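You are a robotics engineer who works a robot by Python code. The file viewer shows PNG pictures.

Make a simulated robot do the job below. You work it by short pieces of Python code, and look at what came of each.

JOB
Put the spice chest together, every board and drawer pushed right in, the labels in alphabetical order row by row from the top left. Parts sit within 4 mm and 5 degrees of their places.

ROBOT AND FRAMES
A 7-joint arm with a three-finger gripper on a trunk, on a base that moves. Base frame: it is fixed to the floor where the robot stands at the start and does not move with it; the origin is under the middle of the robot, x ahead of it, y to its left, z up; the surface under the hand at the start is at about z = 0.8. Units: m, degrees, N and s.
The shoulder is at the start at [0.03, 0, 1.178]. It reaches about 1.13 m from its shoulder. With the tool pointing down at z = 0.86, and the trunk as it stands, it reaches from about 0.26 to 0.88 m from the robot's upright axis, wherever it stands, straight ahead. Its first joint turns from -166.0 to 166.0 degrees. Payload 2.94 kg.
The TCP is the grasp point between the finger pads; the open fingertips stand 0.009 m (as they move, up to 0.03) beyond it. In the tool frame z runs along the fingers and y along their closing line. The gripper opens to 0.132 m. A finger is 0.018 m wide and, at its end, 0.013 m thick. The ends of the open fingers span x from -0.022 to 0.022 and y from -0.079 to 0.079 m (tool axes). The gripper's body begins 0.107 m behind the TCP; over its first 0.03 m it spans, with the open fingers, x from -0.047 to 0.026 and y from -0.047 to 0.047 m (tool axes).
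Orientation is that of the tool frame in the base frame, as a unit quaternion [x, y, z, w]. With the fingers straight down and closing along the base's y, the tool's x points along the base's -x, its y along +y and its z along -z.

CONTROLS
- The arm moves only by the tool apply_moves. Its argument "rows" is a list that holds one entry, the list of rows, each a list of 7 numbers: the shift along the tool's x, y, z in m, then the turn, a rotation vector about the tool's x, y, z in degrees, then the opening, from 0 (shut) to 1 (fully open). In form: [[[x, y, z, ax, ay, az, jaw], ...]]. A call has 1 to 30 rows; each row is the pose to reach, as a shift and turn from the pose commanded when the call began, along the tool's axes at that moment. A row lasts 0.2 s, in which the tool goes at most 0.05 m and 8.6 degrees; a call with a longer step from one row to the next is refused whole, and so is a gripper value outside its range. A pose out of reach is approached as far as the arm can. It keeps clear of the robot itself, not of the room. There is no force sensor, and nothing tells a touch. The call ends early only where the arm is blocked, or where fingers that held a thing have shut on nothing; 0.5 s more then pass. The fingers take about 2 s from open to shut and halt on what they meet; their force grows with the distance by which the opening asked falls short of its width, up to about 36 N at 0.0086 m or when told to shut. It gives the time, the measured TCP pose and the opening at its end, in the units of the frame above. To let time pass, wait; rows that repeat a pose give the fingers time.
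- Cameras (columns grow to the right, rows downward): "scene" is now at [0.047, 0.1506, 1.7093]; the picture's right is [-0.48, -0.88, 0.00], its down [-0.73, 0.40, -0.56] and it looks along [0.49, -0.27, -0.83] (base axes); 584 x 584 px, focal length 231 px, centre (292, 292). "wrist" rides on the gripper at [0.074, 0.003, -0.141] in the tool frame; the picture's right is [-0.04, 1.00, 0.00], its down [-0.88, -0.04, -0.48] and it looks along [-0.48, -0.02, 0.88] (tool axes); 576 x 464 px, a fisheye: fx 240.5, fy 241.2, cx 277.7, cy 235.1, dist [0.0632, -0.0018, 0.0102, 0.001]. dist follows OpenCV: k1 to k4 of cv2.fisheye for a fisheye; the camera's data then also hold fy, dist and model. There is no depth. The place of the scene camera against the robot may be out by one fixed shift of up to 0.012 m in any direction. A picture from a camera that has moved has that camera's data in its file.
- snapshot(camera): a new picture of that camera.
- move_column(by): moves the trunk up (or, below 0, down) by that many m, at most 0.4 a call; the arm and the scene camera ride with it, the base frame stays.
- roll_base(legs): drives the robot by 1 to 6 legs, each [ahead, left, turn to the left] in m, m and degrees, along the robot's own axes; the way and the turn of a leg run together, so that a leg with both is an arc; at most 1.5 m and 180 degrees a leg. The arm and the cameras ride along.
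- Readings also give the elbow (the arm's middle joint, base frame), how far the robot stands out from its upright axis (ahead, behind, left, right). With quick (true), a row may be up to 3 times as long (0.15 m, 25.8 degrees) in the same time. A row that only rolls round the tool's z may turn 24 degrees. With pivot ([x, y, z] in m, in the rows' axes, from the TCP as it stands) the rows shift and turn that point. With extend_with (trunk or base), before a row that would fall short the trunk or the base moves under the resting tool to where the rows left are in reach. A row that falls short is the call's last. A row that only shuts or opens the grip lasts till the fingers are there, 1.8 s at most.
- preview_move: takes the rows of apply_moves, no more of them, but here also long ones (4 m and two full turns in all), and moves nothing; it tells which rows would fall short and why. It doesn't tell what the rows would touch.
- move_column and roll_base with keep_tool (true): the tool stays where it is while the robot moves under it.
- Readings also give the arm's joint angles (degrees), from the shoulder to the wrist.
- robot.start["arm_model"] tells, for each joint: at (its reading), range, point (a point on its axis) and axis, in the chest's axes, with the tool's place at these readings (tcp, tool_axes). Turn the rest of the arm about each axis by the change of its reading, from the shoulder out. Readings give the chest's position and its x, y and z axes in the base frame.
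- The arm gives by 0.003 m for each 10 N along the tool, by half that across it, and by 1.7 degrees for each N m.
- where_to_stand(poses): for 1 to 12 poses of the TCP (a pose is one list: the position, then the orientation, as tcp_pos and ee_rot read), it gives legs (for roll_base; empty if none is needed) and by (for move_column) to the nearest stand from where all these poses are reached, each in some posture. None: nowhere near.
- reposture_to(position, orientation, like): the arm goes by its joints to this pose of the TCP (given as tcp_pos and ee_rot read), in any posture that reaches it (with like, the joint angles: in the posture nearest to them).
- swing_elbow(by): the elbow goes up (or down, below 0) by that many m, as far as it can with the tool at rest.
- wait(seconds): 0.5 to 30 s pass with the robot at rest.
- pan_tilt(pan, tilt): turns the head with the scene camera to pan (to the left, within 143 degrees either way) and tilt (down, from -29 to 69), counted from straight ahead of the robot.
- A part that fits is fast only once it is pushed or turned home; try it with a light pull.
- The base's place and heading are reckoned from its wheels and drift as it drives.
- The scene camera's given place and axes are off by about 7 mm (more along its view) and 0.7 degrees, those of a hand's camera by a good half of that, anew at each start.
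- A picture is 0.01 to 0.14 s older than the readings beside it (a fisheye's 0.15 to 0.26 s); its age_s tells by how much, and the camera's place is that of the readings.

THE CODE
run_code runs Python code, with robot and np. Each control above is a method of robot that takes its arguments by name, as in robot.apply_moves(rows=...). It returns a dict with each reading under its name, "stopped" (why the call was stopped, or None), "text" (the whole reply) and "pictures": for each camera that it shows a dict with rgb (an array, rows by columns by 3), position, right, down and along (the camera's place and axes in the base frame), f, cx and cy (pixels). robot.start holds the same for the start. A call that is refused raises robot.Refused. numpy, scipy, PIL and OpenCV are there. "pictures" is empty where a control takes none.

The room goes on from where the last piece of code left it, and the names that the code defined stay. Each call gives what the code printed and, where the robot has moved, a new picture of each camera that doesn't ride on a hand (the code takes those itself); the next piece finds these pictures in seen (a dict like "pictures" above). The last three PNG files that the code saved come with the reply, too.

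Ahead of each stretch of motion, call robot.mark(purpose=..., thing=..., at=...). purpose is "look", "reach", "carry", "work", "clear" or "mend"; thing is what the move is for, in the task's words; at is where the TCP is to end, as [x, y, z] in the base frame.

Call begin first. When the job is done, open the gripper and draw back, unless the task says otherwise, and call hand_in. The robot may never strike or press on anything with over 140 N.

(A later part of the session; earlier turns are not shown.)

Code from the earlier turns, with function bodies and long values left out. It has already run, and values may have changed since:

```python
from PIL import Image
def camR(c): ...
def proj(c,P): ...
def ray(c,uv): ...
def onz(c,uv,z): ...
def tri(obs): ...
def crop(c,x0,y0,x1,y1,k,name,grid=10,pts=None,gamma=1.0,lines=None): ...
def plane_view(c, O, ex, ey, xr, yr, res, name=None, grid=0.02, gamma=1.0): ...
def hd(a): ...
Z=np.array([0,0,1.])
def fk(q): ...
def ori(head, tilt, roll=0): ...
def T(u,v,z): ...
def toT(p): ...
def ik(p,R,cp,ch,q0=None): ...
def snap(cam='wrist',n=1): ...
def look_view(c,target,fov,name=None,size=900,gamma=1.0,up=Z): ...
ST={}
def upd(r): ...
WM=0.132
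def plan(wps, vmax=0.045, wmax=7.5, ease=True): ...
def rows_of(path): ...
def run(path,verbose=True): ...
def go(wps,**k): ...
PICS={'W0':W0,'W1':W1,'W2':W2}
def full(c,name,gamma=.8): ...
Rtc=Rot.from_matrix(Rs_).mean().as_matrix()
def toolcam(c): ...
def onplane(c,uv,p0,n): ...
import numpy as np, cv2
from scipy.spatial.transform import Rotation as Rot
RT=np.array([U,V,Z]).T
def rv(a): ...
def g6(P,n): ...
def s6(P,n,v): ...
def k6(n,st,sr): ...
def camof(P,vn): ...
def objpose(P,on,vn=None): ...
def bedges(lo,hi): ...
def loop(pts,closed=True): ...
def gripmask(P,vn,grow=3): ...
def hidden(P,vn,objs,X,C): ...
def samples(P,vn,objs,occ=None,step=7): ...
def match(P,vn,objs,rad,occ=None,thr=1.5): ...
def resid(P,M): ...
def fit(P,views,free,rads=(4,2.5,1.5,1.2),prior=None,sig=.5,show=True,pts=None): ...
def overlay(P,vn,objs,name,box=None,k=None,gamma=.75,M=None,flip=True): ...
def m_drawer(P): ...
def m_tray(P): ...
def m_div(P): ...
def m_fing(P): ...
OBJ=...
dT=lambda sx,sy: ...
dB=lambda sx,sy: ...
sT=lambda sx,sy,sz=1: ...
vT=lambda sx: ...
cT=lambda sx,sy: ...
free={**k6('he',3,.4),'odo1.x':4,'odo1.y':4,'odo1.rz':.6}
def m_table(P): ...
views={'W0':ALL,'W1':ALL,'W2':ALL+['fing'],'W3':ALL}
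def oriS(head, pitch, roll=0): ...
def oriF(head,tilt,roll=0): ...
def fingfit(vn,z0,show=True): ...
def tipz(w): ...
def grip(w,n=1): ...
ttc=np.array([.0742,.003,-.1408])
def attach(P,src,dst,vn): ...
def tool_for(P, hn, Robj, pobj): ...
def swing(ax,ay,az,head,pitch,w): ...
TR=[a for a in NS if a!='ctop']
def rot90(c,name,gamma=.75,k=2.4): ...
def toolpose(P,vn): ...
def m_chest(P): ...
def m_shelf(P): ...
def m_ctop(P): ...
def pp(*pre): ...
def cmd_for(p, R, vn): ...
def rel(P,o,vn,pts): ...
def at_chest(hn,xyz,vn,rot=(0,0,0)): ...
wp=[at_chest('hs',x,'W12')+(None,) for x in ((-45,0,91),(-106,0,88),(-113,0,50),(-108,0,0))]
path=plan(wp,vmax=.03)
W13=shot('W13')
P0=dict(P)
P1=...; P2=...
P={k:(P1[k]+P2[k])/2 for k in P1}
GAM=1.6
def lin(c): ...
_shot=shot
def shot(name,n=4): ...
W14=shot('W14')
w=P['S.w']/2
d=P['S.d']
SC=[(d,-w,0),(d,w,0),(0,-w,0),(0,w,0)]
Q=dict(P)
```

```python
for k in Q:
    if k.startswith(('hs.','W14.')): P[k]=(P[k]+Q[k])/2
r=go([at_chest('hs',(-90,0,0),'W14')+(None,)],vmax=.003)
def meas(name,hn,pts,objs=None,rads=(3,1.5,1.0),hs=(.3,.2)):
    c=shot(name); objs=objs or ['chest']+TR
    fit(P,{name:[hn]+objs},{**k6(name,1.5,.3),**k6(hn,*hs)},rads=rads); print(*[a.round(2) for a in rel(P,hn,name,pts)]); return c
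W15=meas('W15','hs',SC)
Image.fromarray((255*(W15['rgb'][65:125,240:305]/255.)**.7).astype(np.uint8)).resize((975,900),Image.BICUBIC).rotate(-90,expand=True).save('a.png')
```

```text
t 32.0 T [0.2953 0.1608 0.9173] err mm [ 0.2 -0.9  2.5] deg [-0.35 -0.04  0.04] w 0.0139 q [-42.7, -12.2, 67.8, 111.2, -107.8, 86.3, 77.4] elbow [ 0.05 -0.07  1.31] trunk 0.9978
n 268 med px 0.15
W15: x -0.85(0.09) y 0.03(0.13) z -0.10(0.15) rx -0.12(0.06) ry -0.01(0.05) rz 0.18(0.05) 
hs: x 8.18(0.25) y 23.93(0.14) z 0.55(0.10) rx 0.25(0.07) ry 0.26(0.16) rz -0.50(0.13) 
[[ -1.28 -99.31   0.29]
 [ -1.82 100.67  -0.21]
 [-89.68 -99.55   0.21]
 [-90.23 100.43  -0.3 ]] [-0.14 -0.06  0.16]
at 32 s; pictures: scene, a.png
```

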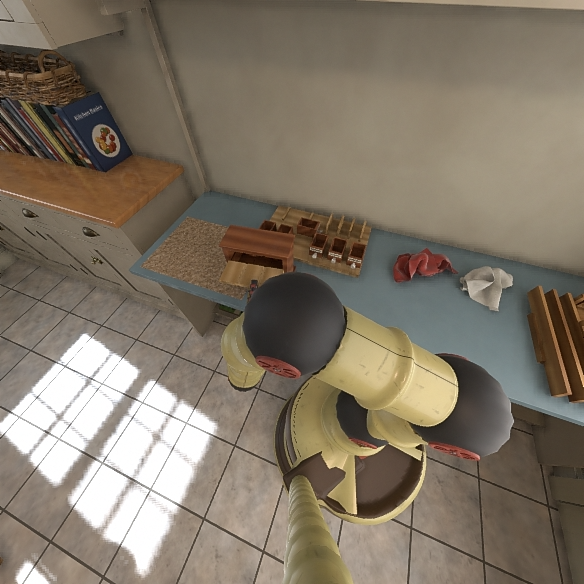

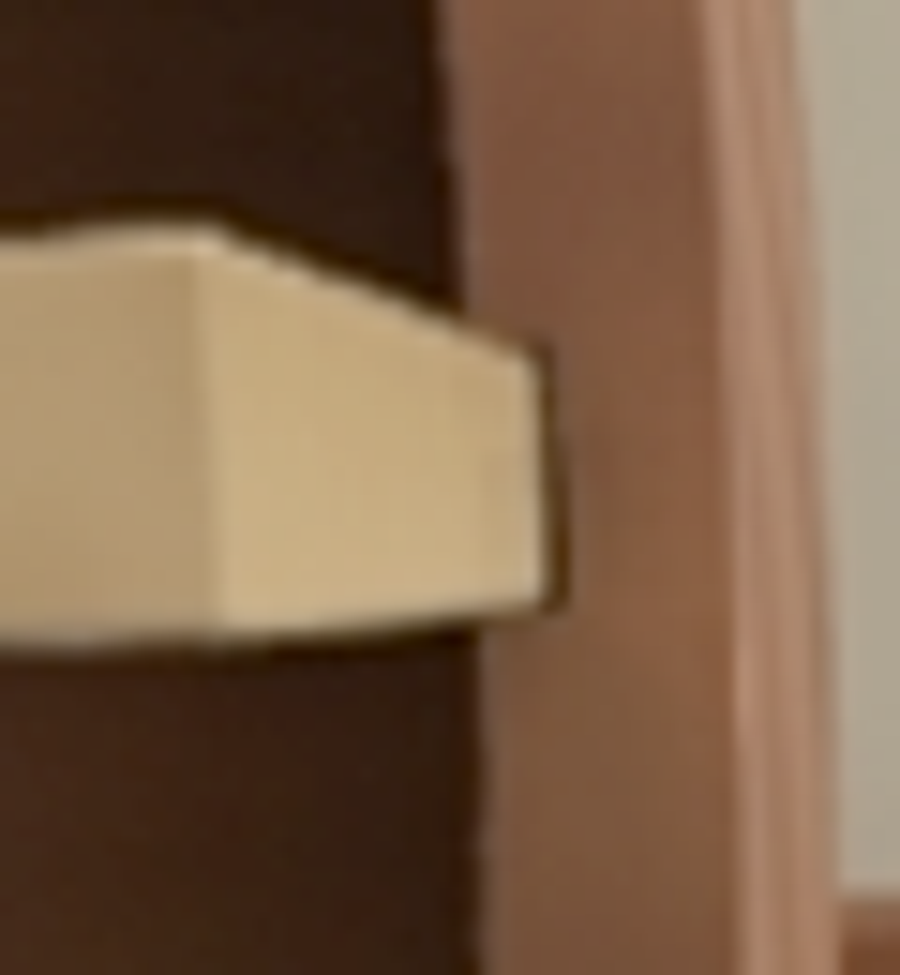

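```python
robot.mark(purpose='work',thing='shelf board',at=list(at_chest('hs',(0,0,0),'W15')[0]))
r=run([at_chest('hs',x,'W15')+(0,) for x in ((-89.3,-.1,0),(-87.5,-.1,0),(-85,0,0),(-82.5,0,0))])
W16=meas('W16','hs',SC,hs=(1,.6))
Image.fromarray((255*(W16['rgb'][65:125,240:305]/255.)**.7).astype(np.uint8)).resize((975,900),Image.BICUBIC).rotate(-90,expand=True).save('a.png')
overlay(P,'W16',['hs','chest']+TR,'b.png',flip=-90)
```

```text
t 33.3 T [0.3023 0.1624 0.9156] err mm [-0.1  0.1  0.8] deg [-0.06  0.05  0.2 ] w 0.0139 q [-41.1, -12.2, 67.9, 111.0, -109.3, 85.9, 77.8] elbow [ 0.06 -0.07  1.31] trunk 0.9978
n 273 med px 0.14
W16: x 0.28(0.09) y -0.77(0.12) z 0.11(0.15) rx -0.05(0.06) ry -0.07(0.05) rz 0.30(0.05) 
hs: x 8.24(0.49) y 23.89(0.23) z 0.49(0.11) rx 0.18(0.08) ry 0.35(0.35) rz -0.68(0.36) 
[[   6.9  -100.56   -0.48]
 [   6.95   99.43    0.  ]
 [ -81.51 -100.54   -0.42]
 [ -81.46   99.45    0.06]] [ 0.14  0.04 -0.01]
at 33 s; pictures: scene, a.png, b.png
```

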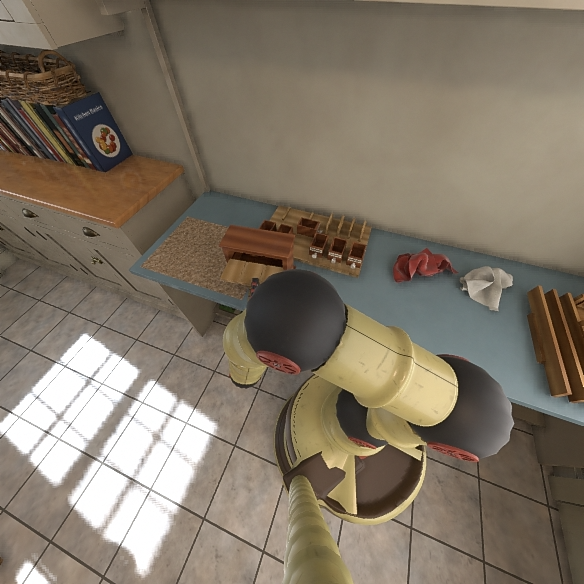

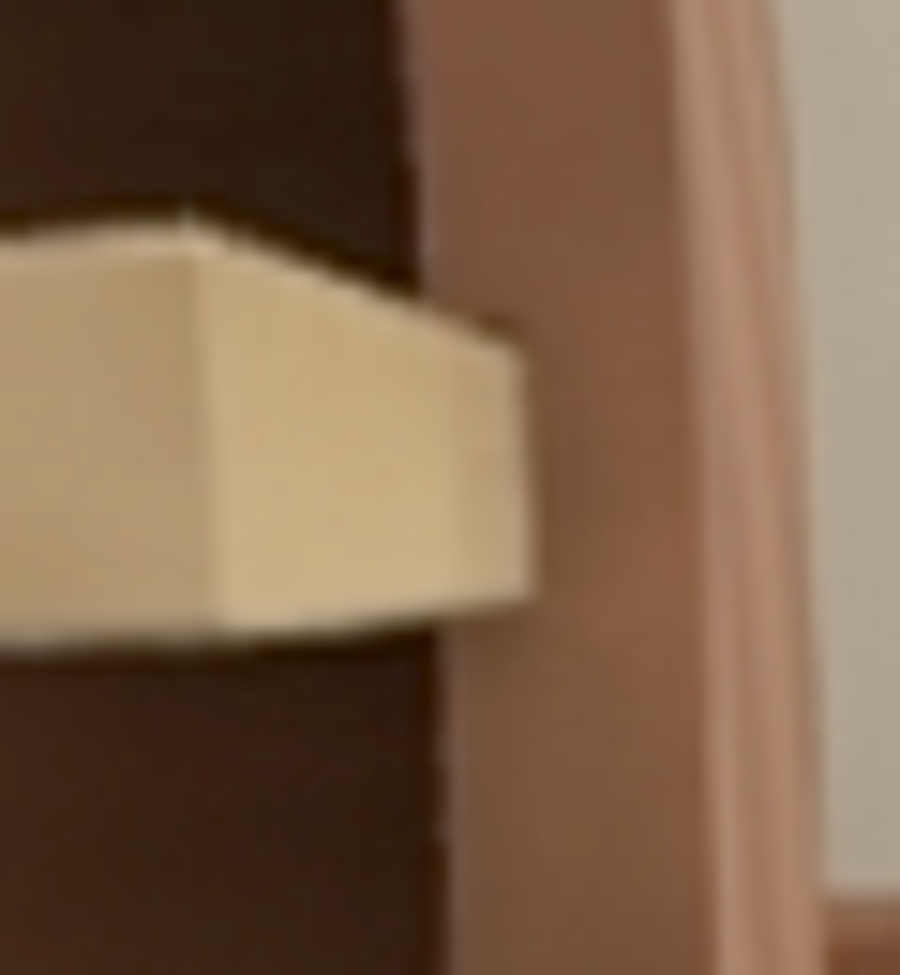

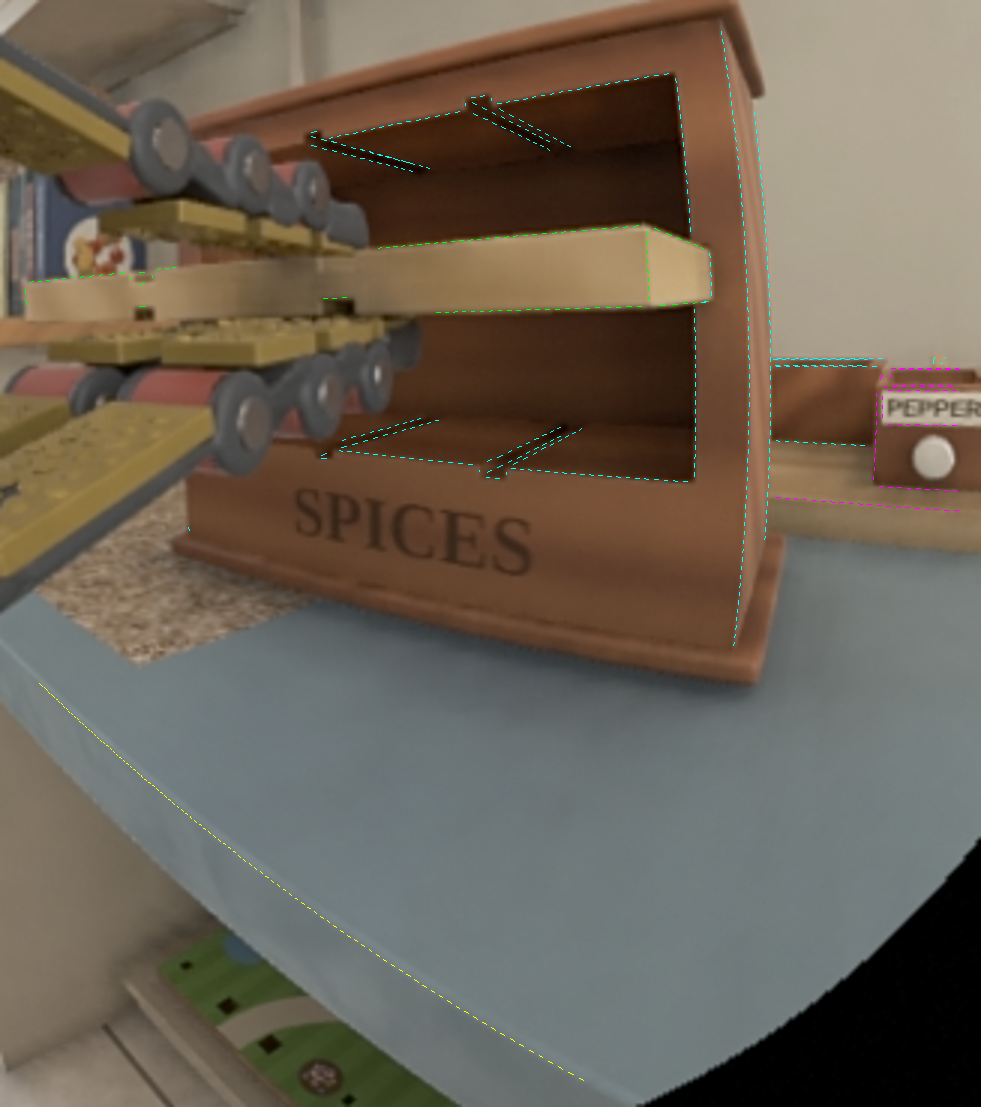

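```python
r=go([at_chest('hs',(-8,-.2,-.1),'W16')+(None,)],vmax=.012)
W17=meas('W17','hs',SC,hs=(.5,.3),rads=(5,3,1.5,1))
overlay(P,'W17',['hs','chest']+TR,'b.png',flip=-90)
```

```text
t 35.1 T [0.3767 0.1718 0.9161] err mm [ 1.4 -0.9  1.4] deg [-0.08  0.17 -0.04] w 0.0139 q [-27.7, -10.7, 67.5, 108.3, -122.0, 82.3, 77.8] elbow [ 0.09 -0.06  1.31] trunk 0.9986
n 286 med px 0.10
W17: x -0.32(0.13) y -0.09(0.06) z 0.34(0.07) rx 0.10(0.04) ry 0.01(0.03) rz 0.15(0.04) 
hs: x 8.36(0.38) y 23.37(0.19) z 0.50(0.10) rx 0.14(0.08) ry 0.35(0.30) rz -0.59(0.26) 
[[  80.28 -100.62   -0.2 ]
 [  80.79   99.37    0.27]
 [  -8.13 -100.39   -0.06]
 [  -7.61   99.6     0.41]] [ 0.14  0.09 -0.15]
at 35 s; pictures: scene, b.png
```

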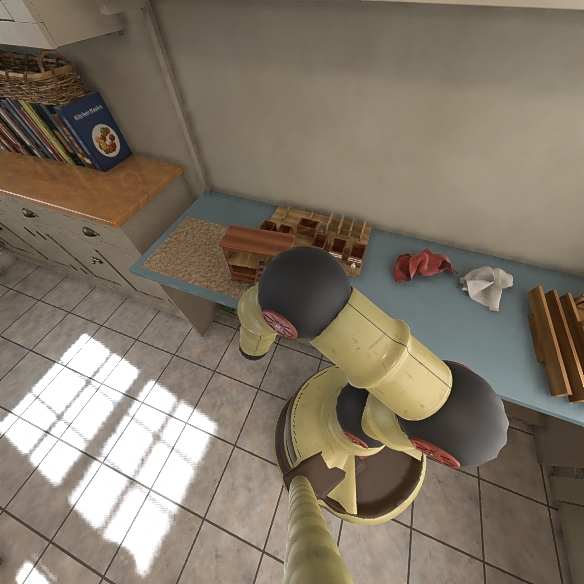

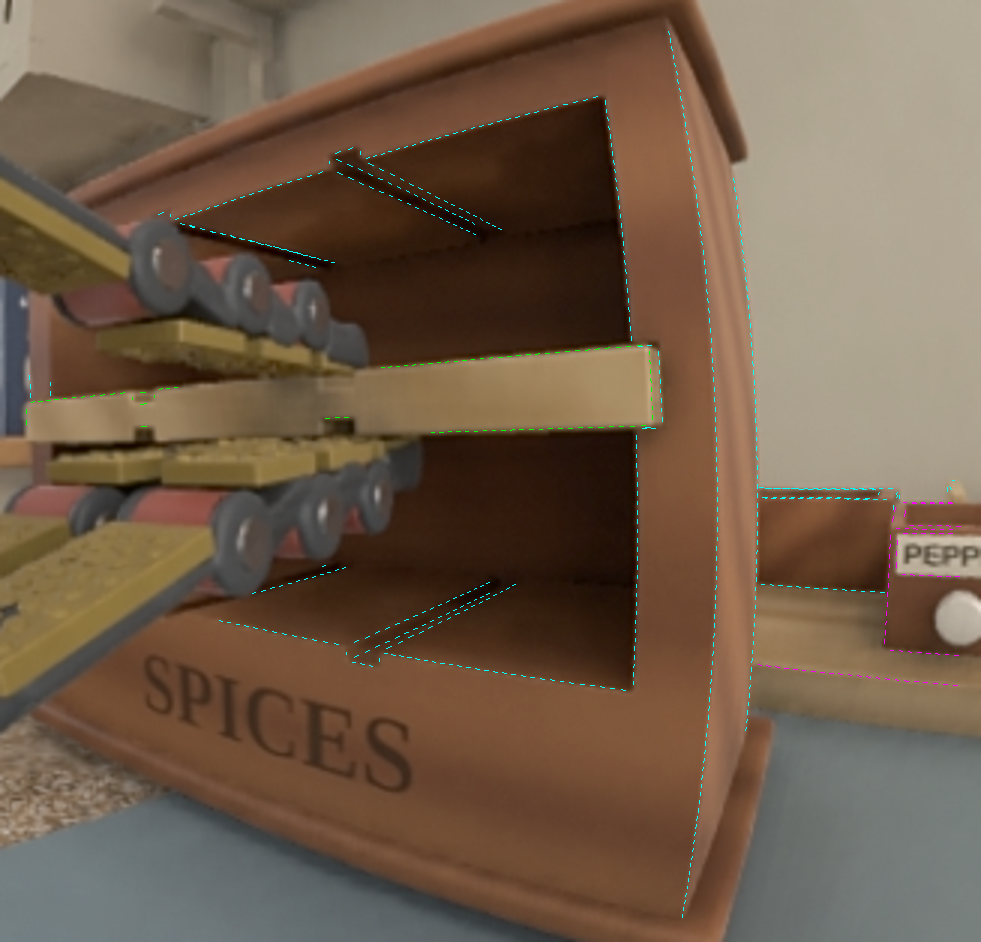

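```python
r=run([at_chest('hs',(x,-.3,0),'W17')+(0,) for x in (-4,-1,1.5,3,4)])
W18=shot('W18'); W18['load']=1
Q=dict(P); fit(Q,{'W18':['hs','chest']+TR},{**k6('W18',1.5,.3),**k6('hs',1.5,.5),'chest.x':2,'chest.y':1,'chest.rz':.5},rads=(5,3,1.5,1)); print(*rel(Q,'hs','W18',SC))
print((toolpose(Q,'W18')[1]-toT(ST['cp'])*1000),(toolpose(P,'W17')[1]-toT(W17['cp'])*1000))
overlay(Q,'W18',['hs','chest']+TR,'b.png',flip=-90)
```

```text
t 36.3 T [0.3847 0.1735 0.9168] err mm [-2.3 -0.9  2.3] deg [ 0.15  0.32 -0.08] w 0.0139 q [-26.1, -10.3, 67.4, 107.8, -123.7, 81.8, 77.8] elbow [ 0.1  -0.07  1.31] trunk 0.9987
n 295 med px 0.13
W18: x 0.76(0.70) y 0.29(0.56) z -0.93(0.06) rx -0.07(0.04) ry 0.03(0.04) rz 0.09(0.13) 
hs: x 8.65(0.54) y 23.81(0.27) z 0.52(0.11) rx 0.16(0.08) ry 0.35(0.50) rz -0.48(0.30) 
chest: x 388.76(0.72) y 197.71(0.55) rz 8.00(0.14) 
[[  89.7884 -100.2125   -0.1257]
 [  90.5082   99.7713    0.0979]
 [   1.3818  -99.8946    0.2199]
 [   2.1016  100.0891    0.4435]] [ 0.0645  0.2239 -0.2061]
[-1.6851 -1.1163  1.0599] [ 0.1738 -0.3332  0.7308]
at 36 s; pictures: scene, b.png
```

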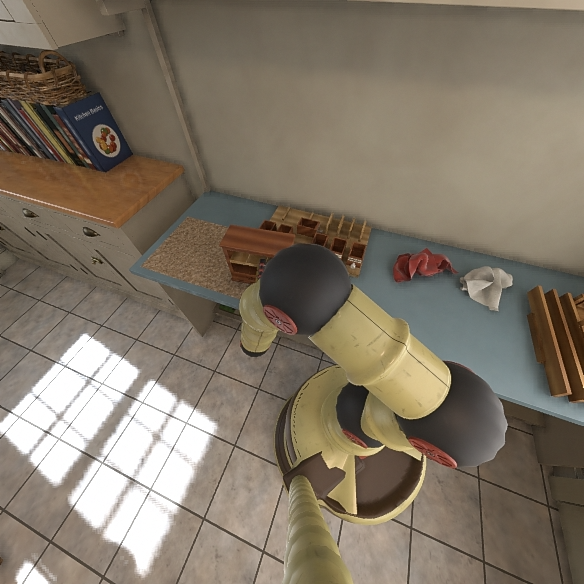

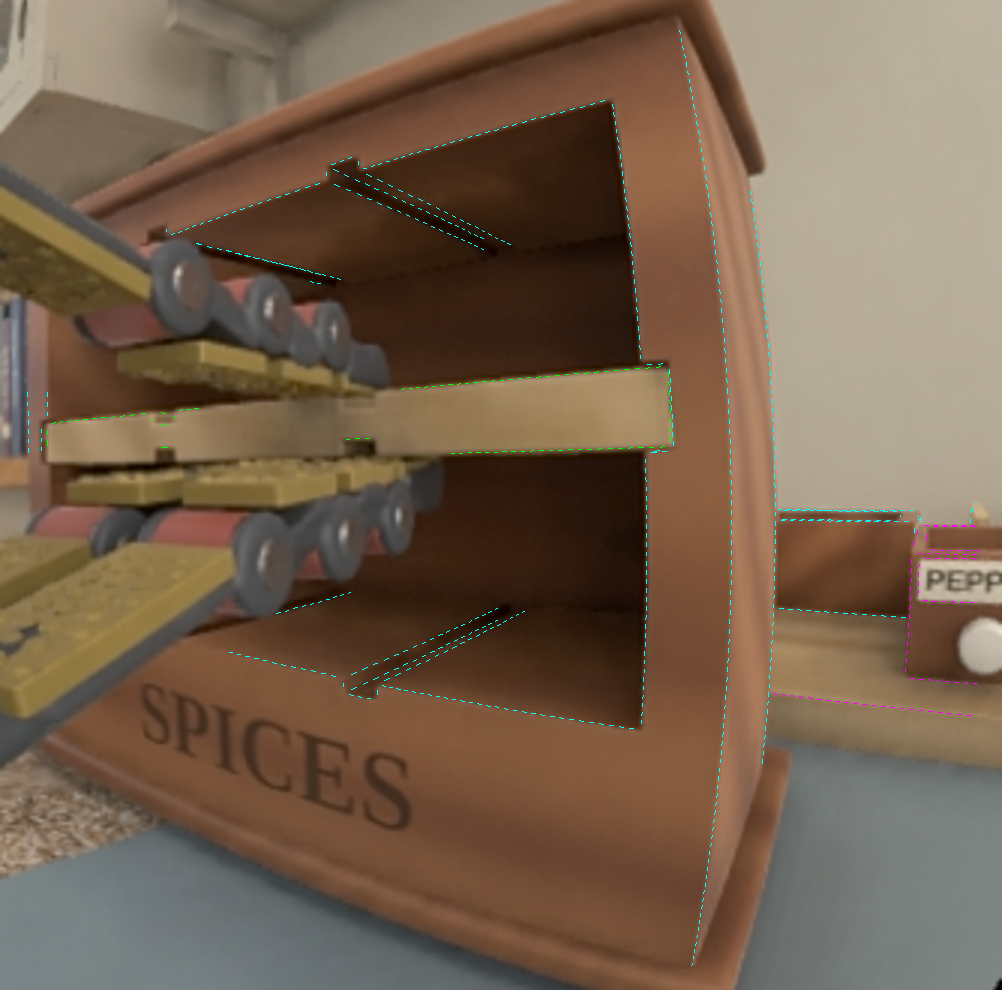

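```python
r=run([at_chest('hs',(x,-.3,0),'W17')+(0,) for x in (1,-1.2)])
W19=shot('W19'); W19['load']=1
Q=dict(P); fit(Q,{'W19':['hs','chest']+TR},{**k6('W19',1.5,.3),**k6('hs',1.5,.5),'chest.x':2,'chest.y':1,'chest.rz':.5},rads=(5,3,1.5,1)); print(*rel(Q,'hs','W19',SC))
print((toolpose(Q,'W19')[1]-toT(ST['cp'])*1000))
def diffim(a,b,name):
    Image.fromarray(np.clip(128+3*(a['rgb'].astype(int)-b['rgb']),0,255).astype(np.uint8)[:380][::-1,::-1]).resize((1152,760)).save(name)
diffim(W18,W19,'a.png')
```

```text
t 37.1 T [0.383  0.1734 0.9169] err mm [ 1.1 -0.2  2.3] deg [ 0.12  0.25 -0.13] w 0.0139 q [-26.5, -10.3, 67.5, 107.8, -123.3, 82.1, 77.8] elbow [ 0.1  -0.07  1.31] trunk 0.9982
n 296 med px 0.12
W19: x 1.63(0.74) y -0.12(0.56) z -0.85(0.07) rx 0.07(0.04) ry -0.01(0.04) rz 0.09(0.13) 
hs: x 8.63(0.53) y 23.75(0.26) z 0.54(0.11) rx 0.16(0.08) ry 0.35(0.50) rz -0.46(0.30) 
chest: x 388.01(0.77) y 197.73(0.55) rz 8.02(0.14) 
[[  89.6807 -100.2512   -0.1682]
 [  90.407    99.7321    0.308 ]
 [   1.2735  -99.9304   -0.0337]
 [   1.9999  100.0529    0.4426]] [ 0.1366  0.0869 -0.208 ]
[ 2.6206 -0.3697  0.8489]
at 37 s; pictures: scene, a.png
```

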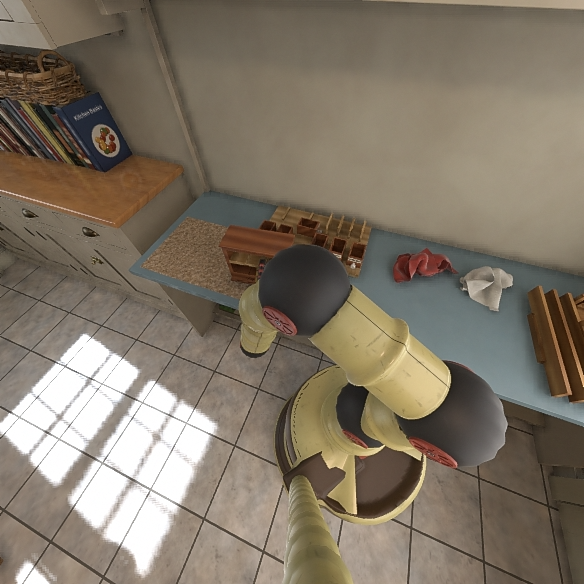

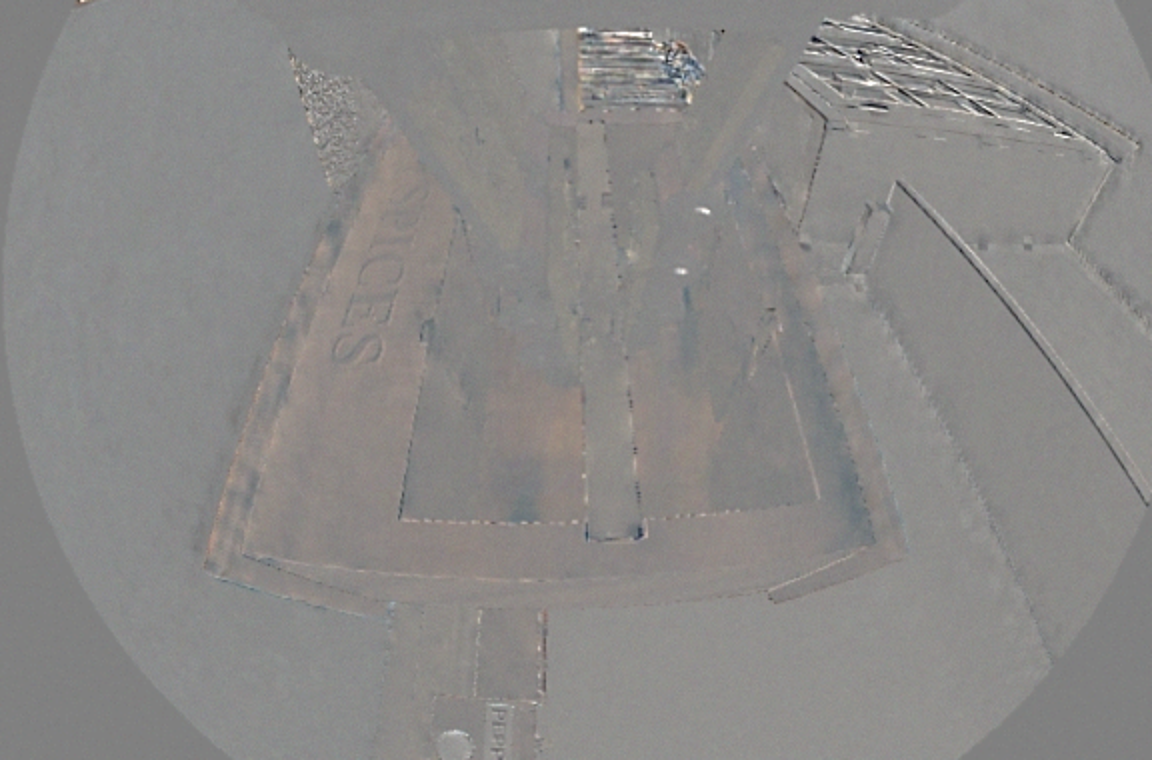

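```python
OBJ['ishelf']=dict(m=m_shelf,parent='chest'); s6(P,'ishelf',(1.3,0,0,0,0,0))
P['V.h']+=3.4
for i in range(4): P['div%d.z'%i]=-11.4
def boxpts(lo,hi,step=5):
    g=[np.linspace(a,b,max(2,int(abs(b-a)/step)+1)) for a,b in zip(lo,hi)]
    A=np.stack(np.meshgrid(*g,indexing='ij'),-1); m=np.ones(A.shape[:3],bool); m[1:-1,1:-1,1:-1]=False; return A[m]
def grippts(w):
    tz=tipz(w); o={}
    for nm,s,xs in (('thumb',-1,(-9,9)),('near',1,(4,22)),('far',1,(-22,-4))):
        link=np.array([(x,s*(y0*(1-t)+y1*t),(tz-85)*(1-t)-110*t) for x in xs for y0,y1 in ((w/2,24),(w/2+18,43)) for t in np.linspace(0,1,10)])
        o[nm]=np.vstack([boxpts((xs[0],s*w/2,tz-22),(xs[1],s*(w/2+13),tz),3),boxpts((xs[0],s*w/2,tz-92),(xs[1],s*(w/2+18),tz-22),3),link])
    o['body']=boxpts((-47,-50,-185),(30,50,-107),8)
    o['wrist']=np.array([(48*np.cos(a),48*np.sin(a),z) for a in np.linspace(0,6.28,24) for z in np.linspace(-320,-185,12)])
    o['cam']=boxpts((-18,-18,-35),(18,18,2),6)@Rtc.T+ttc*1000
    return o
def clear(path,objs,held=None,sub=3,top=6):
    best={}; prev=(ST['cp'],ST['cR'],ST['jaw']); wheld=ST['r']['width']*1000 if held else 0
    BX=[(on,)+objpose(P,on)+(np.array(OBJ[on]['m'](P)[1],float),) for on in objs if len(OBJ[on]['m'](P)[1])]
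    for i,cur in enumerate(path):
        for t in np.linspace(0,1,sub+1)[1:]:
            p=RT.T@(prev[0]*(1-t)+cur[0]*t)*1000; R=RT.T@prev[1]@Rot.from_rotvec(t*Rot.from_matrix(prev[1].T@cur[1]).as_rotvec()).as_matrix()
            G=grippts(max(wheld,(prev[2]*(1-t)+cur[2]*t)*132))
            if held:
                d=g6(P,held);B=OBJ[held]['B']; G['held']=np.vstack([boxpts(lo,hi,6) for lo,hi in OBJ[held]['m'](P)[1]])@(B@rv(d[3:])).T+B@d[:3]
            for gn,g in G.items():
                X=g@R.T+p
                dt=np.hypot(np.maximum(X[:,2]-799,0),np.maximum(274-X[:,0],0)).min(); L=[('table',dt),('wall',870-X[:,0].max())]
                for on,Ro,po,B in BX:
                    x=((X-po)@Ro)[:,None]; q=np.maximum(B[None,:,0]-x,x-B[None,:,1]); L.append((on,(np.linalg.norm(np.maximum(q,0),axis=-1)+np.minimum(q.max(-1),0)).min()))
                for on,dd in L:
                    if dd<best.get((gn,on),(1e9,))[0]: best[(gn,on)]=(dd,i)
        prev=cur
    print('clear:',', '.join('%s-%s %.1f@%d'%(k+v) for k,v in sorted(best.items(),key=lambda a:a[1])[:top]))
def divgrasp(n,tilt=42,a=22,b=-20):
    R,p=objpose(P,n); Rg=oriF(P['tray.rz'],tilt)
    return RT@(p+R@np.array([a,0,P['V.h']+b]))/1000-Rg[:,2]*tipz(7.5)/1000,Rg
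pg,Rg=divgrasp('div0'); print(toT(pg))
nC=RT@objpose(P,'chest')[0][:,0]
p0=ST['cp']+nC*.0025
sv=dict(ST); ST['cp']=p0; ST['jaw']=.026/WM
path=plan([(p0-nC*.045,None,None),(T(.345,.05,.955),oriF(14,66,-50),None),(T(.53,-.085,.965),oriF(3,45,-8),.022),(pg-Rg[:,2]*.045,Rg,.018)])
ST.update(sv)
def rollF(head,tilt,roll): return oriF(head,tilt)@Rot.from_euler('z',roll,degrees=True).as_matrix()
print(np.degrees(Rot.from_matrix(rollF(20,90,-90).T@ST['cR']).magnitude()))
ST['cp']=p0; ST['jaw']=.026/WM
path=plan([(p0-nC*.045,None,None),(T(.35,.05,.955),rollF(8,58,-50),None),(T(.53,-.085,.965),rollF(0,40,-12),.022),(pg-Rg[:,2]*.045,Rg,.018)])
ST.update(sv)
path=[(p0,ST['cR'],0),(p0,ST['cR'],.026/WM)]+path
print(len(path),robot.preview_move(rows=[rows_of(path)])['text']); clear(path,['chest']+TR)
def iksim(path):
    q=np.array(ST['r']['joint angles'])
    for p,R,j in path:
        q,e=ik(p,R,np.array(ST['r']['chest position']),ST['r']['robot x, y, heading'][2],q); print(q.round(0),round(e,1))
iksim(path)
```

```text
[ 0.7463 -0.1139  0.8605]
0.5293170991069168
23 every row is in reach
clear: near-ginger 11.9@21, thumb-div0 14.5@22, near-div0 14.6@22, far-div0 16.1@22, thumb-chest 19.9@8, thumb-ginger 24.5@21
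[ -26.   -9.   68.  107. -124.   82.   78.] 0.0
[ -26.   -9.   68.  107. -124.   82.   78.] 0.0
[ -30.  -10.   68.  108. -120.   83.   78.] 0.0
[ -34.  -13.   67.  111. -114.   82.   79.] 0.0
[ -34.  -17.   65.  115. -110.   77.   80.] 0.0
[ -34.  -21.   62.  117. -106.   72.   81.] 0.0
[ -33.  -24.   59.  119. -102.   67.   82.] 0.0
[-32. -27.  56. 122. -98.  62.  82.] 0.0
[-30. -30.  54. 123. -93.  58.  81.] 0.0
[-27. -33.  51. 125. -89.  54.  81.] 0.0
[-25. -35.  49. 127. -85.  51.  82.] 0.0
[-21. -37.  48. 128. -82.  49.  83.] 0.0
[-15. -38.  46. 128. -79.  45.  83.] 0.0
[ -8. -38.  45. 128. -77.  40.  81.] 0.0
[  1. -36.  43. 127. -74.  35.  79.] 0.0
[ 10. -33.  40. 125. -69.  29.  75.] 0.0
[ 18. -27.  36. 123. -63.  23.  70.] 0.0
[ 25. -20.  33. 120. -57.  18.  64.] 0.0
[ 30. -14.  32. 116. -55.  14.  62.] 0.0
[ 33. -10.  35. 110. -57.  12.  65.] 0.0
[ 35.  -8.  40. 103. -60.  10.  69.] 0.0
[ 36.  -5.  46.  94. -63.  10.  73.] 0.0
[ 36.  -3.  48.  90. -65.  10.  74.] 0.0
at 37 s; pictures: scene
```

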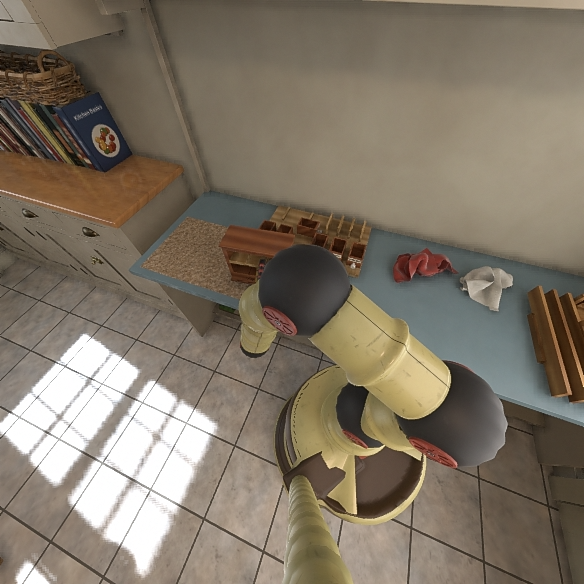

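```python
pg,Rg=divgrasp('div0',38,22,-21)
robot.mark(purpose='clear',thing='shelf board',at=list(p0-nC*.045))
r=run([(p0,ST['cR'],.026/WM)])
robot.mark(purpose='reach',thing='first divider board',at=list(pg))
path=plan([(p0-nC*.045,None,None),(T(.35,.05,.955),rollF(8,58,-50),None),(T(.53,-.085,.965),rollF(0,38,-12),.022),(pg-Rg[:,2]*.042,Rg,.018)])
print(r['width'])
if r['width']>.018:
    r=run(path); W20=shot('W20'); full(W20,'a.png')
    fit(P,{'W20':TR},k6('W20',1.5,.3),rads=(4,2,1.2)); overlay(P,'W20',TR,'b.png')
```

```text
t 37.8 T [0.3842 0.1735 0.9161] err mm [-0.1 -0.5  1.6] deg [-0.02  0.13 -0.19] w 0.0265 q [-26.4, -10.1, 67.5, 107.6, -123.4, 82.0, 77.7] elbow [ 0.1  -0.06  1.3 ] trunk 0.9981
0.0265
t 43.4 T [ 0.7207 -0.115   0.8966] err mm [-1.1 -0.9  2.8] deg [-0.18 -0.05 -0.08] w 0.0172 q [36.7, 3.8, 34.9, 96.2, -46.0, 10.9, 55.3] elbow [ 0.24 -0.19  1.37] trunk 0.9981
n 498 med px 0.25
W20: x -0.26(0.06) y -0.49(0.04) z 0.29(0.07) rx -0.08(0.02) ry -0.09(0.04) rz -0.08(0.02)
at 43 s; pictures: scene, a.png, b.png
```

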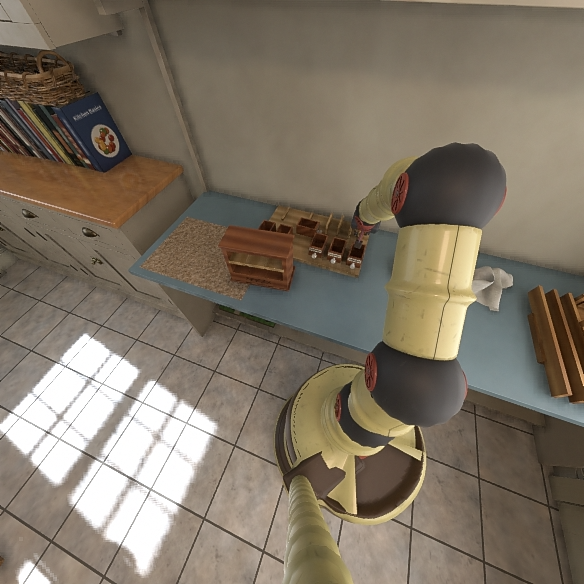

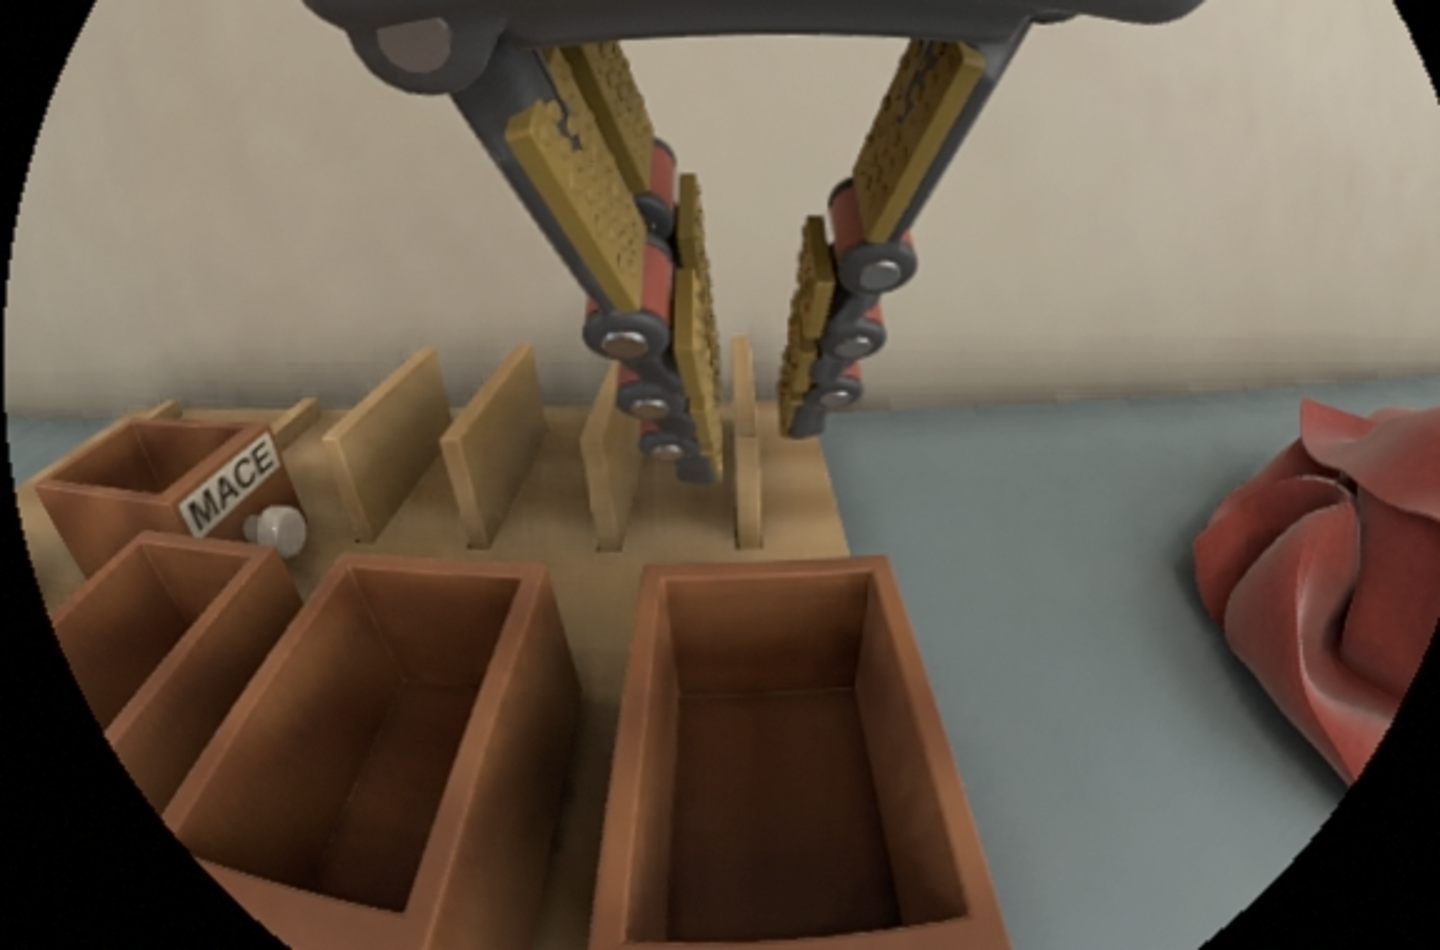

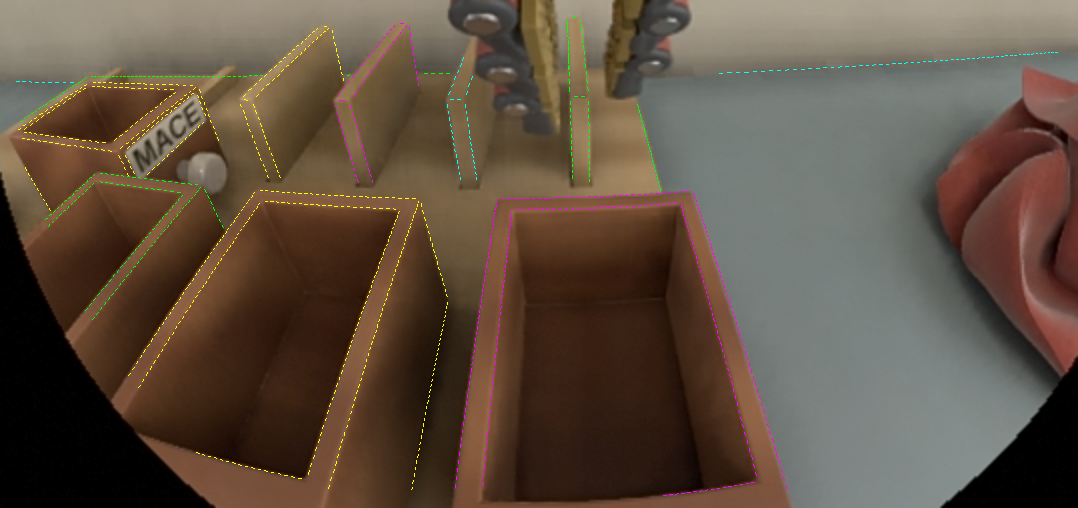

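```python
import time
views['W20']=TR; views['W14']=['hs','chest']+TR; views['W19']=['ishelf','chest']+TR
for k in ('hs.x','hs.y','hs.z','hs.rx','hs.ry','hs.rz'): P[k]=(P1[k]+P2[k])/2
fit(P,{'W19':['chest']+TR},k6('W19',1.5,.3),rads=(4,2,1.2))
for vn in views: free.update(k6(vn,.8,.15))
free.update(k6('W19',1.5,.25)); free.update({'ishelf.x':1,'ishelf.y':.5,'ishelf.z':.5})
t=time.time(); fit(P,views,free,rads=(2,1.2,1.0),show=False); print(time.time()-t)
pp('he','F');pp('chest');pp('ishelf');pp('C','S','G','D','V');pp('W20');pp('tray','div0','div1','div2','div3')
pg,Rg=cmd_for(*divgrasp('div0',38,22,-21),'W20')
path=plan([(pg,Rg,.016)],vmax=.02); clear(path,TR)
r=run(path+[(pg,Rg,0)]); W21=shot('W21'); full(W21,'a.png')
fit(P,{'W21':TR},k6('W21',1.5,.3),rads=(4,2,1.2))
```

```text
n 275 med px 0.14
W19: x 1.59(0.12) y 0.27(0.05) z -0.86(0.06) rx 0.05(0.04) ry -0.01(0.03) rz -0.04(0.04) 
7.842126131057739
F.w 132.10 F.z 8.59 F.e 3.09 he.x 0.51 he.y 1.19 he.z 2.43 he.rx -0.04 he.ry -0.30 he.rz -0.35
chest.x 388.06 chest.y 198.19 chest.z 915.63 chest.rx -0.05 chest.ry 0.06 chest.rz 7.89
ishelf.x 1.49 ishelf.y 0.05 ishelf.z 0.10 ishelf.rx 0.00 ishelf.ry 0.00 ishelf.rz 0.00
D.w 56.01 D.d 88.11 D.h 47.61 D.t 4.72 D.tf 9.35 D.lw 50.39 D.l0 30.08 D.l1 45.68 D.kz 18.00 V.t 7.49 V.d 87.79 V.h 56.18 S.w 199.77 S.d 88.29 S.t 13.74 G.w 9.64 G.d 3.70 G.s 66.80 C.w 190.93 C.h 113.51 C.d 89.00 C.ow 219.94 C.od 99.20 C.sh 15.01 C.sd 4.84 C.gw 9.21 C.gd 3.60 C.b 108.00 C.t 71.00 C.co 4.00 C.top 77.50
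W20.x 0.04 W20.y -0.23 W20.z 0.38 W20.rx -0.07 W20.ry -0.06 W20.rz -0.04
tray.x 556.98 tray.y -149.84 tray.z 816.70 tray.rx 0.00 tray.ry 0.00 tray.rz 0.49 div0.x 185.40 div0.y 34.28 div0.z -11.40 div0.rx 0.00 div0.ry 0.00 div0.rz 0.00 div1.x 185.15 div1.y 84.27 div1.z -11.40 div1.rx 0.00 div1.ry 0.00 div1.rz 0.00 div2.x 185.11 div2.y 134.01 div2.z -11.40 div2.rx 0.00 div2.ry 0.00 div2.rz 0.00 div3.x 185.32 div3.y 183.88 div3.z -11.40 div3.rx 0.00 div3.ry 0.00 div3.rz 0.00
clear: thumb-div0 3.5@3, near-div0 4.8@3, far-div0 4.9@3, near-tray 7.9@3, thumb-tray 15.8@3, near-div1 19.5@2
t 45.6 T [ 0.7468 -0.1146  0.8621] err mm [-1.6 -1.3  2.2] deg [ 0.01  0.29 -0.15] w 0.0079 q [37.6, 8.5, 36.9, 91.0, -47.3, 9.3, 56.3] elbow [ 0.27 -0.19  1.35] trunk 0.9981
n 427 med px 0.25
W21: x -0.47(0.09) y -0.10(0.05) z 0.94(0.07) rx 0.01(0.02) ry 0.14(0.04) rz -0.19(0.02)
at 46 s; pictures: scene, a.png
```

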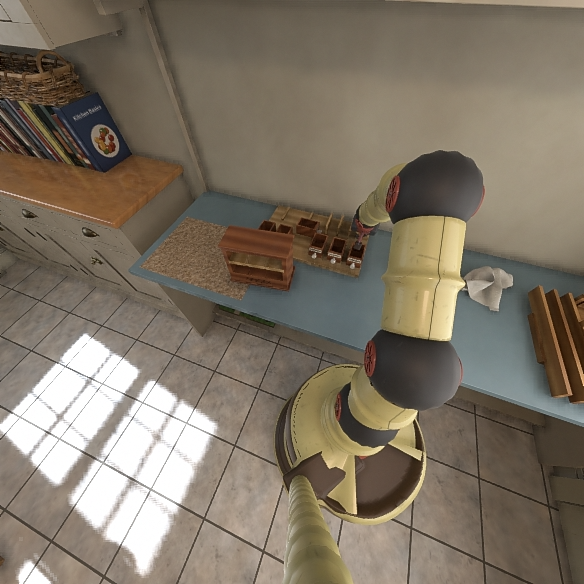

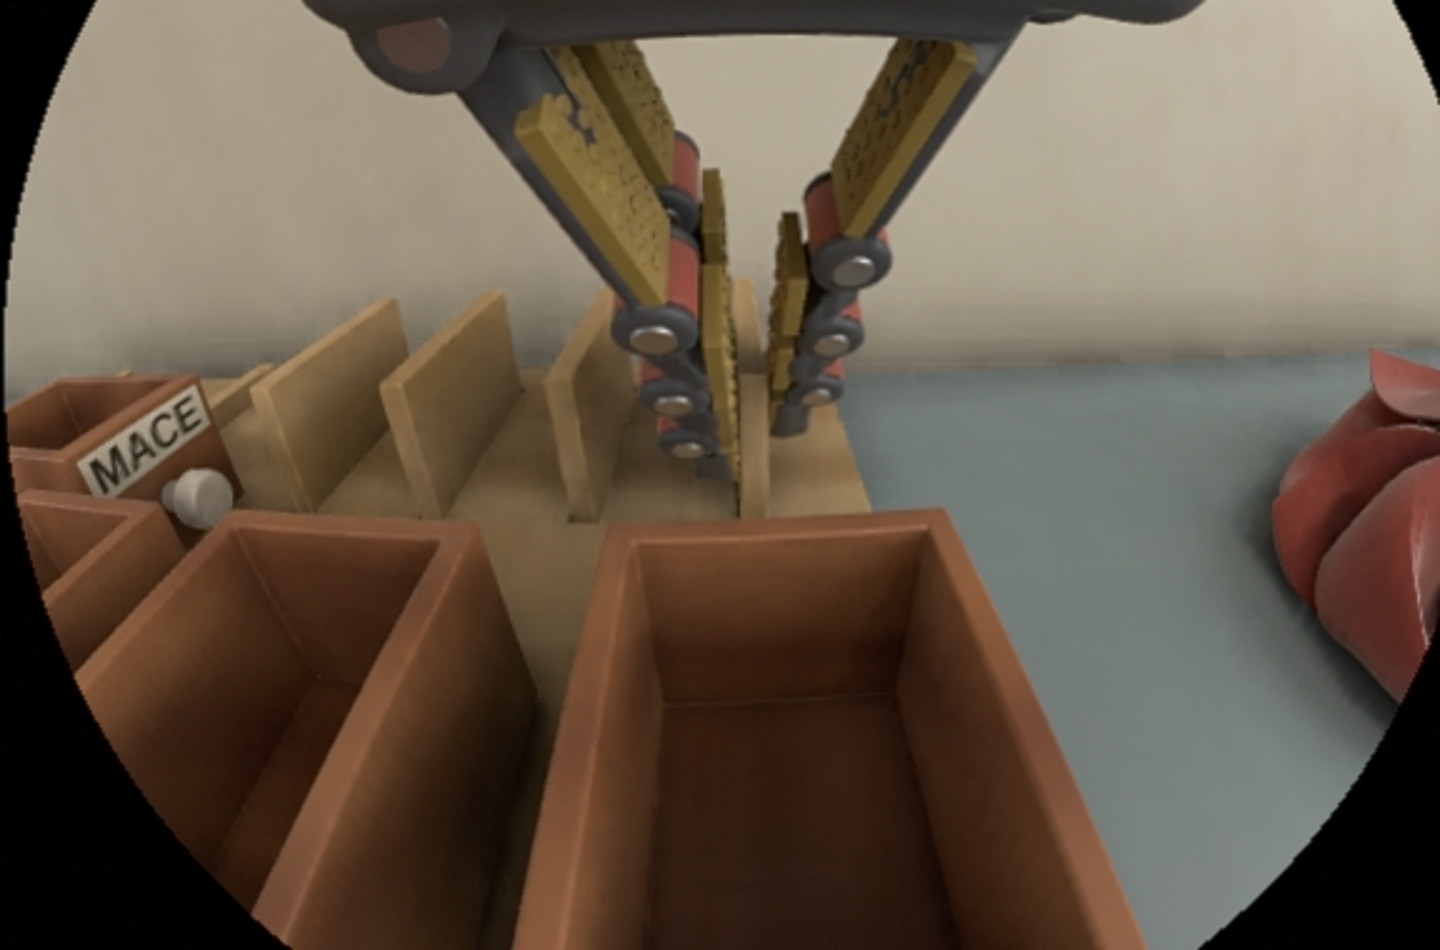

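```python
attach(P,'div0','hd','W21'); print(g6(P,'hd'))
TR=[a for a in TR if a!='div0']; IN=['chest','ishelf']
ZC=(P['C.h']/2+P['C.gd']+P['S.t']/2-P['G.d'])/2; YS=P['G.s']/2; print(ZC,YS)
def carry_div(vn,y,zc,gap=9):
    z=zc-P['V.h']/2; p=ST['cp']; R=ST['cR']
    pe,Re=at_chest('hd',(-P['V.d']-gap,y,z),None); pm,_=at_chest('hd',(-P['V.d']-gap-16,y-2,z+1),None); e=toT(pe)
    robot.mark(purpose='carry',thing='divider board',at=list(at_chest('hd',(-44,y,z),None)[0]))
    pre=[(p+Z*h,R,0) for h in (.006,.02)]
    sv=dict(ST); ST['cp']=pre[-1][0]; t=toT(p)
    path=plan([(T(t[0]-.02,t[1],.925),None,None),(T(.52,min(t[1],-.03),max(.945,e[2])),oriF(2,38),None),(T(.30,.02,e[2]+.012),Re,None),(pm,Re,None)])
    ST['cp'],ST['cR']=pm,Re; path+=plan([(pe,Re,None)],vmax=.009); ST.update(sv)
    return pre+path
path=carry_div('W21',-YS,-ZC); print(len(path),robot.preview_move(rows=[rows_of(path)])['text']); clear(path[2:],IN+TR,'hd')
```

```text
[ -5.2551   0.0207 -56.3679   0.       0.       0.    ]
31.762392298132845 33.40048765355012
20 every row is in reach
clear: held-tray 0.5@0, held-chest 9.0@17, held-ishelf 10.5@17, held-ginger 13.8@2, held-table 18.2@0, near-tray 22.8@0
at 46 s; pictures: scene
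```

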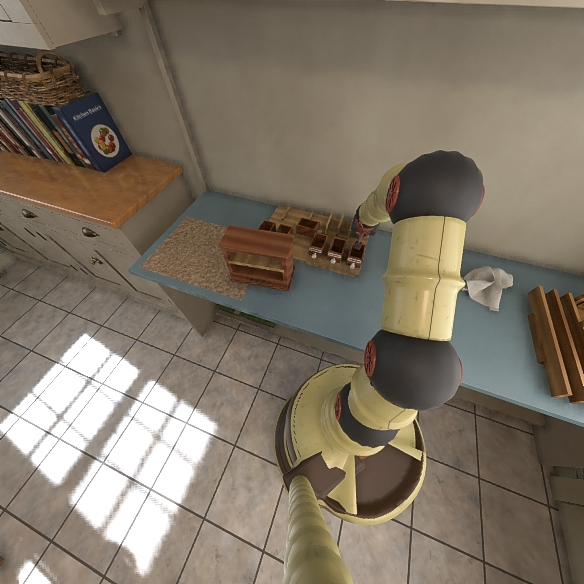

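```python
def carry_div(vn,y,zc,gap=9):
    z=zc-P['V.h']/2; p=ST['cp']; R=ST['cR']
    pe,Re=at_chest('hd',(-P['V.d']-gap,y,z),vn); pm,_=at_chest('hd',(-P['V.d']-gap-16,y-2,z+1),vn); e=toT(pe)
    robot.mark(purpose='carry',thing='divider board',at=list(at_chest('hd',(-44,y,z),None)[0]))
    pre=[(p+Z*h,R,0) for h in (.006,.022)]
    sv=dict(ST); ST['cp']=pre[-1][0]; t=toT(p)
    path=plan([(T(t[0]-.025,t[1],.935),None,None),(T(.52,min(t[1],-.02),max(.955,e[2])),oriF(2,38),None),(T(.295,.025,e[2]+.012),Re,None),(pm,Re,None)])
    ST['cp'],ST['cR']=pm,Re; path+=plan([(pe,Re,None)],vmax=.009); ST.update(sv)
    return pre+path
path=carry_div(None,-YS,-ZC); clear(path[2:],IN+TR,'hd')
r=run(path); W22=shot('W22'); full(W22,'a.png')
fit(P,{'W22':IN+TR+['hd']},k6('W22',1.5,.3),rads=(4,2,1.2))
h=P['V.h'];d=P['V.d']; DC=[(d,0,0),(d,0,h),(0,0,0),(0,0,h)]; print(*rel(P,'hd','W22',DC))
overlay(P,'W22',IN+['hd'],'b.png')
```

```text
clear: held-tray 1.3@0, held-chest 9.0@17, held-ishelf 10.5@17, held-table 19.0@0, held-ginger 22.3@2, near-tray 23.5@0
t 50.6 T [0.3025 0.152  0.9136] err mm [ 0.5 -0.5  1.3] deg [ 0.1   0.12 -0.02] w 0.0079 q [-27.0, -23.2, 48.2, 109.7, -54.4, 44.2, 109.1] elbow [ 0.07 -0.19  1.39] trunk 0.9974
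n 249 med px 0.25
W22: x 0.22(0.13) y -0.12(0.19) z -0.72(0.28) rx -0.02(0.06) ry -0.19(0.08) rz -0.14(0.04) 
[[ -8.5387 -33.9095 -60.0111]
 [ -8.6921 -33.9203  -3.8327]
 [-96.3307 -33.6557 -60.2507]
 [-96.4842 -33.6665  -4.0724]] [ 0.0112 -0.1564 -0.1656]
at 51 s; pictures: scene, a.png, b.png
```

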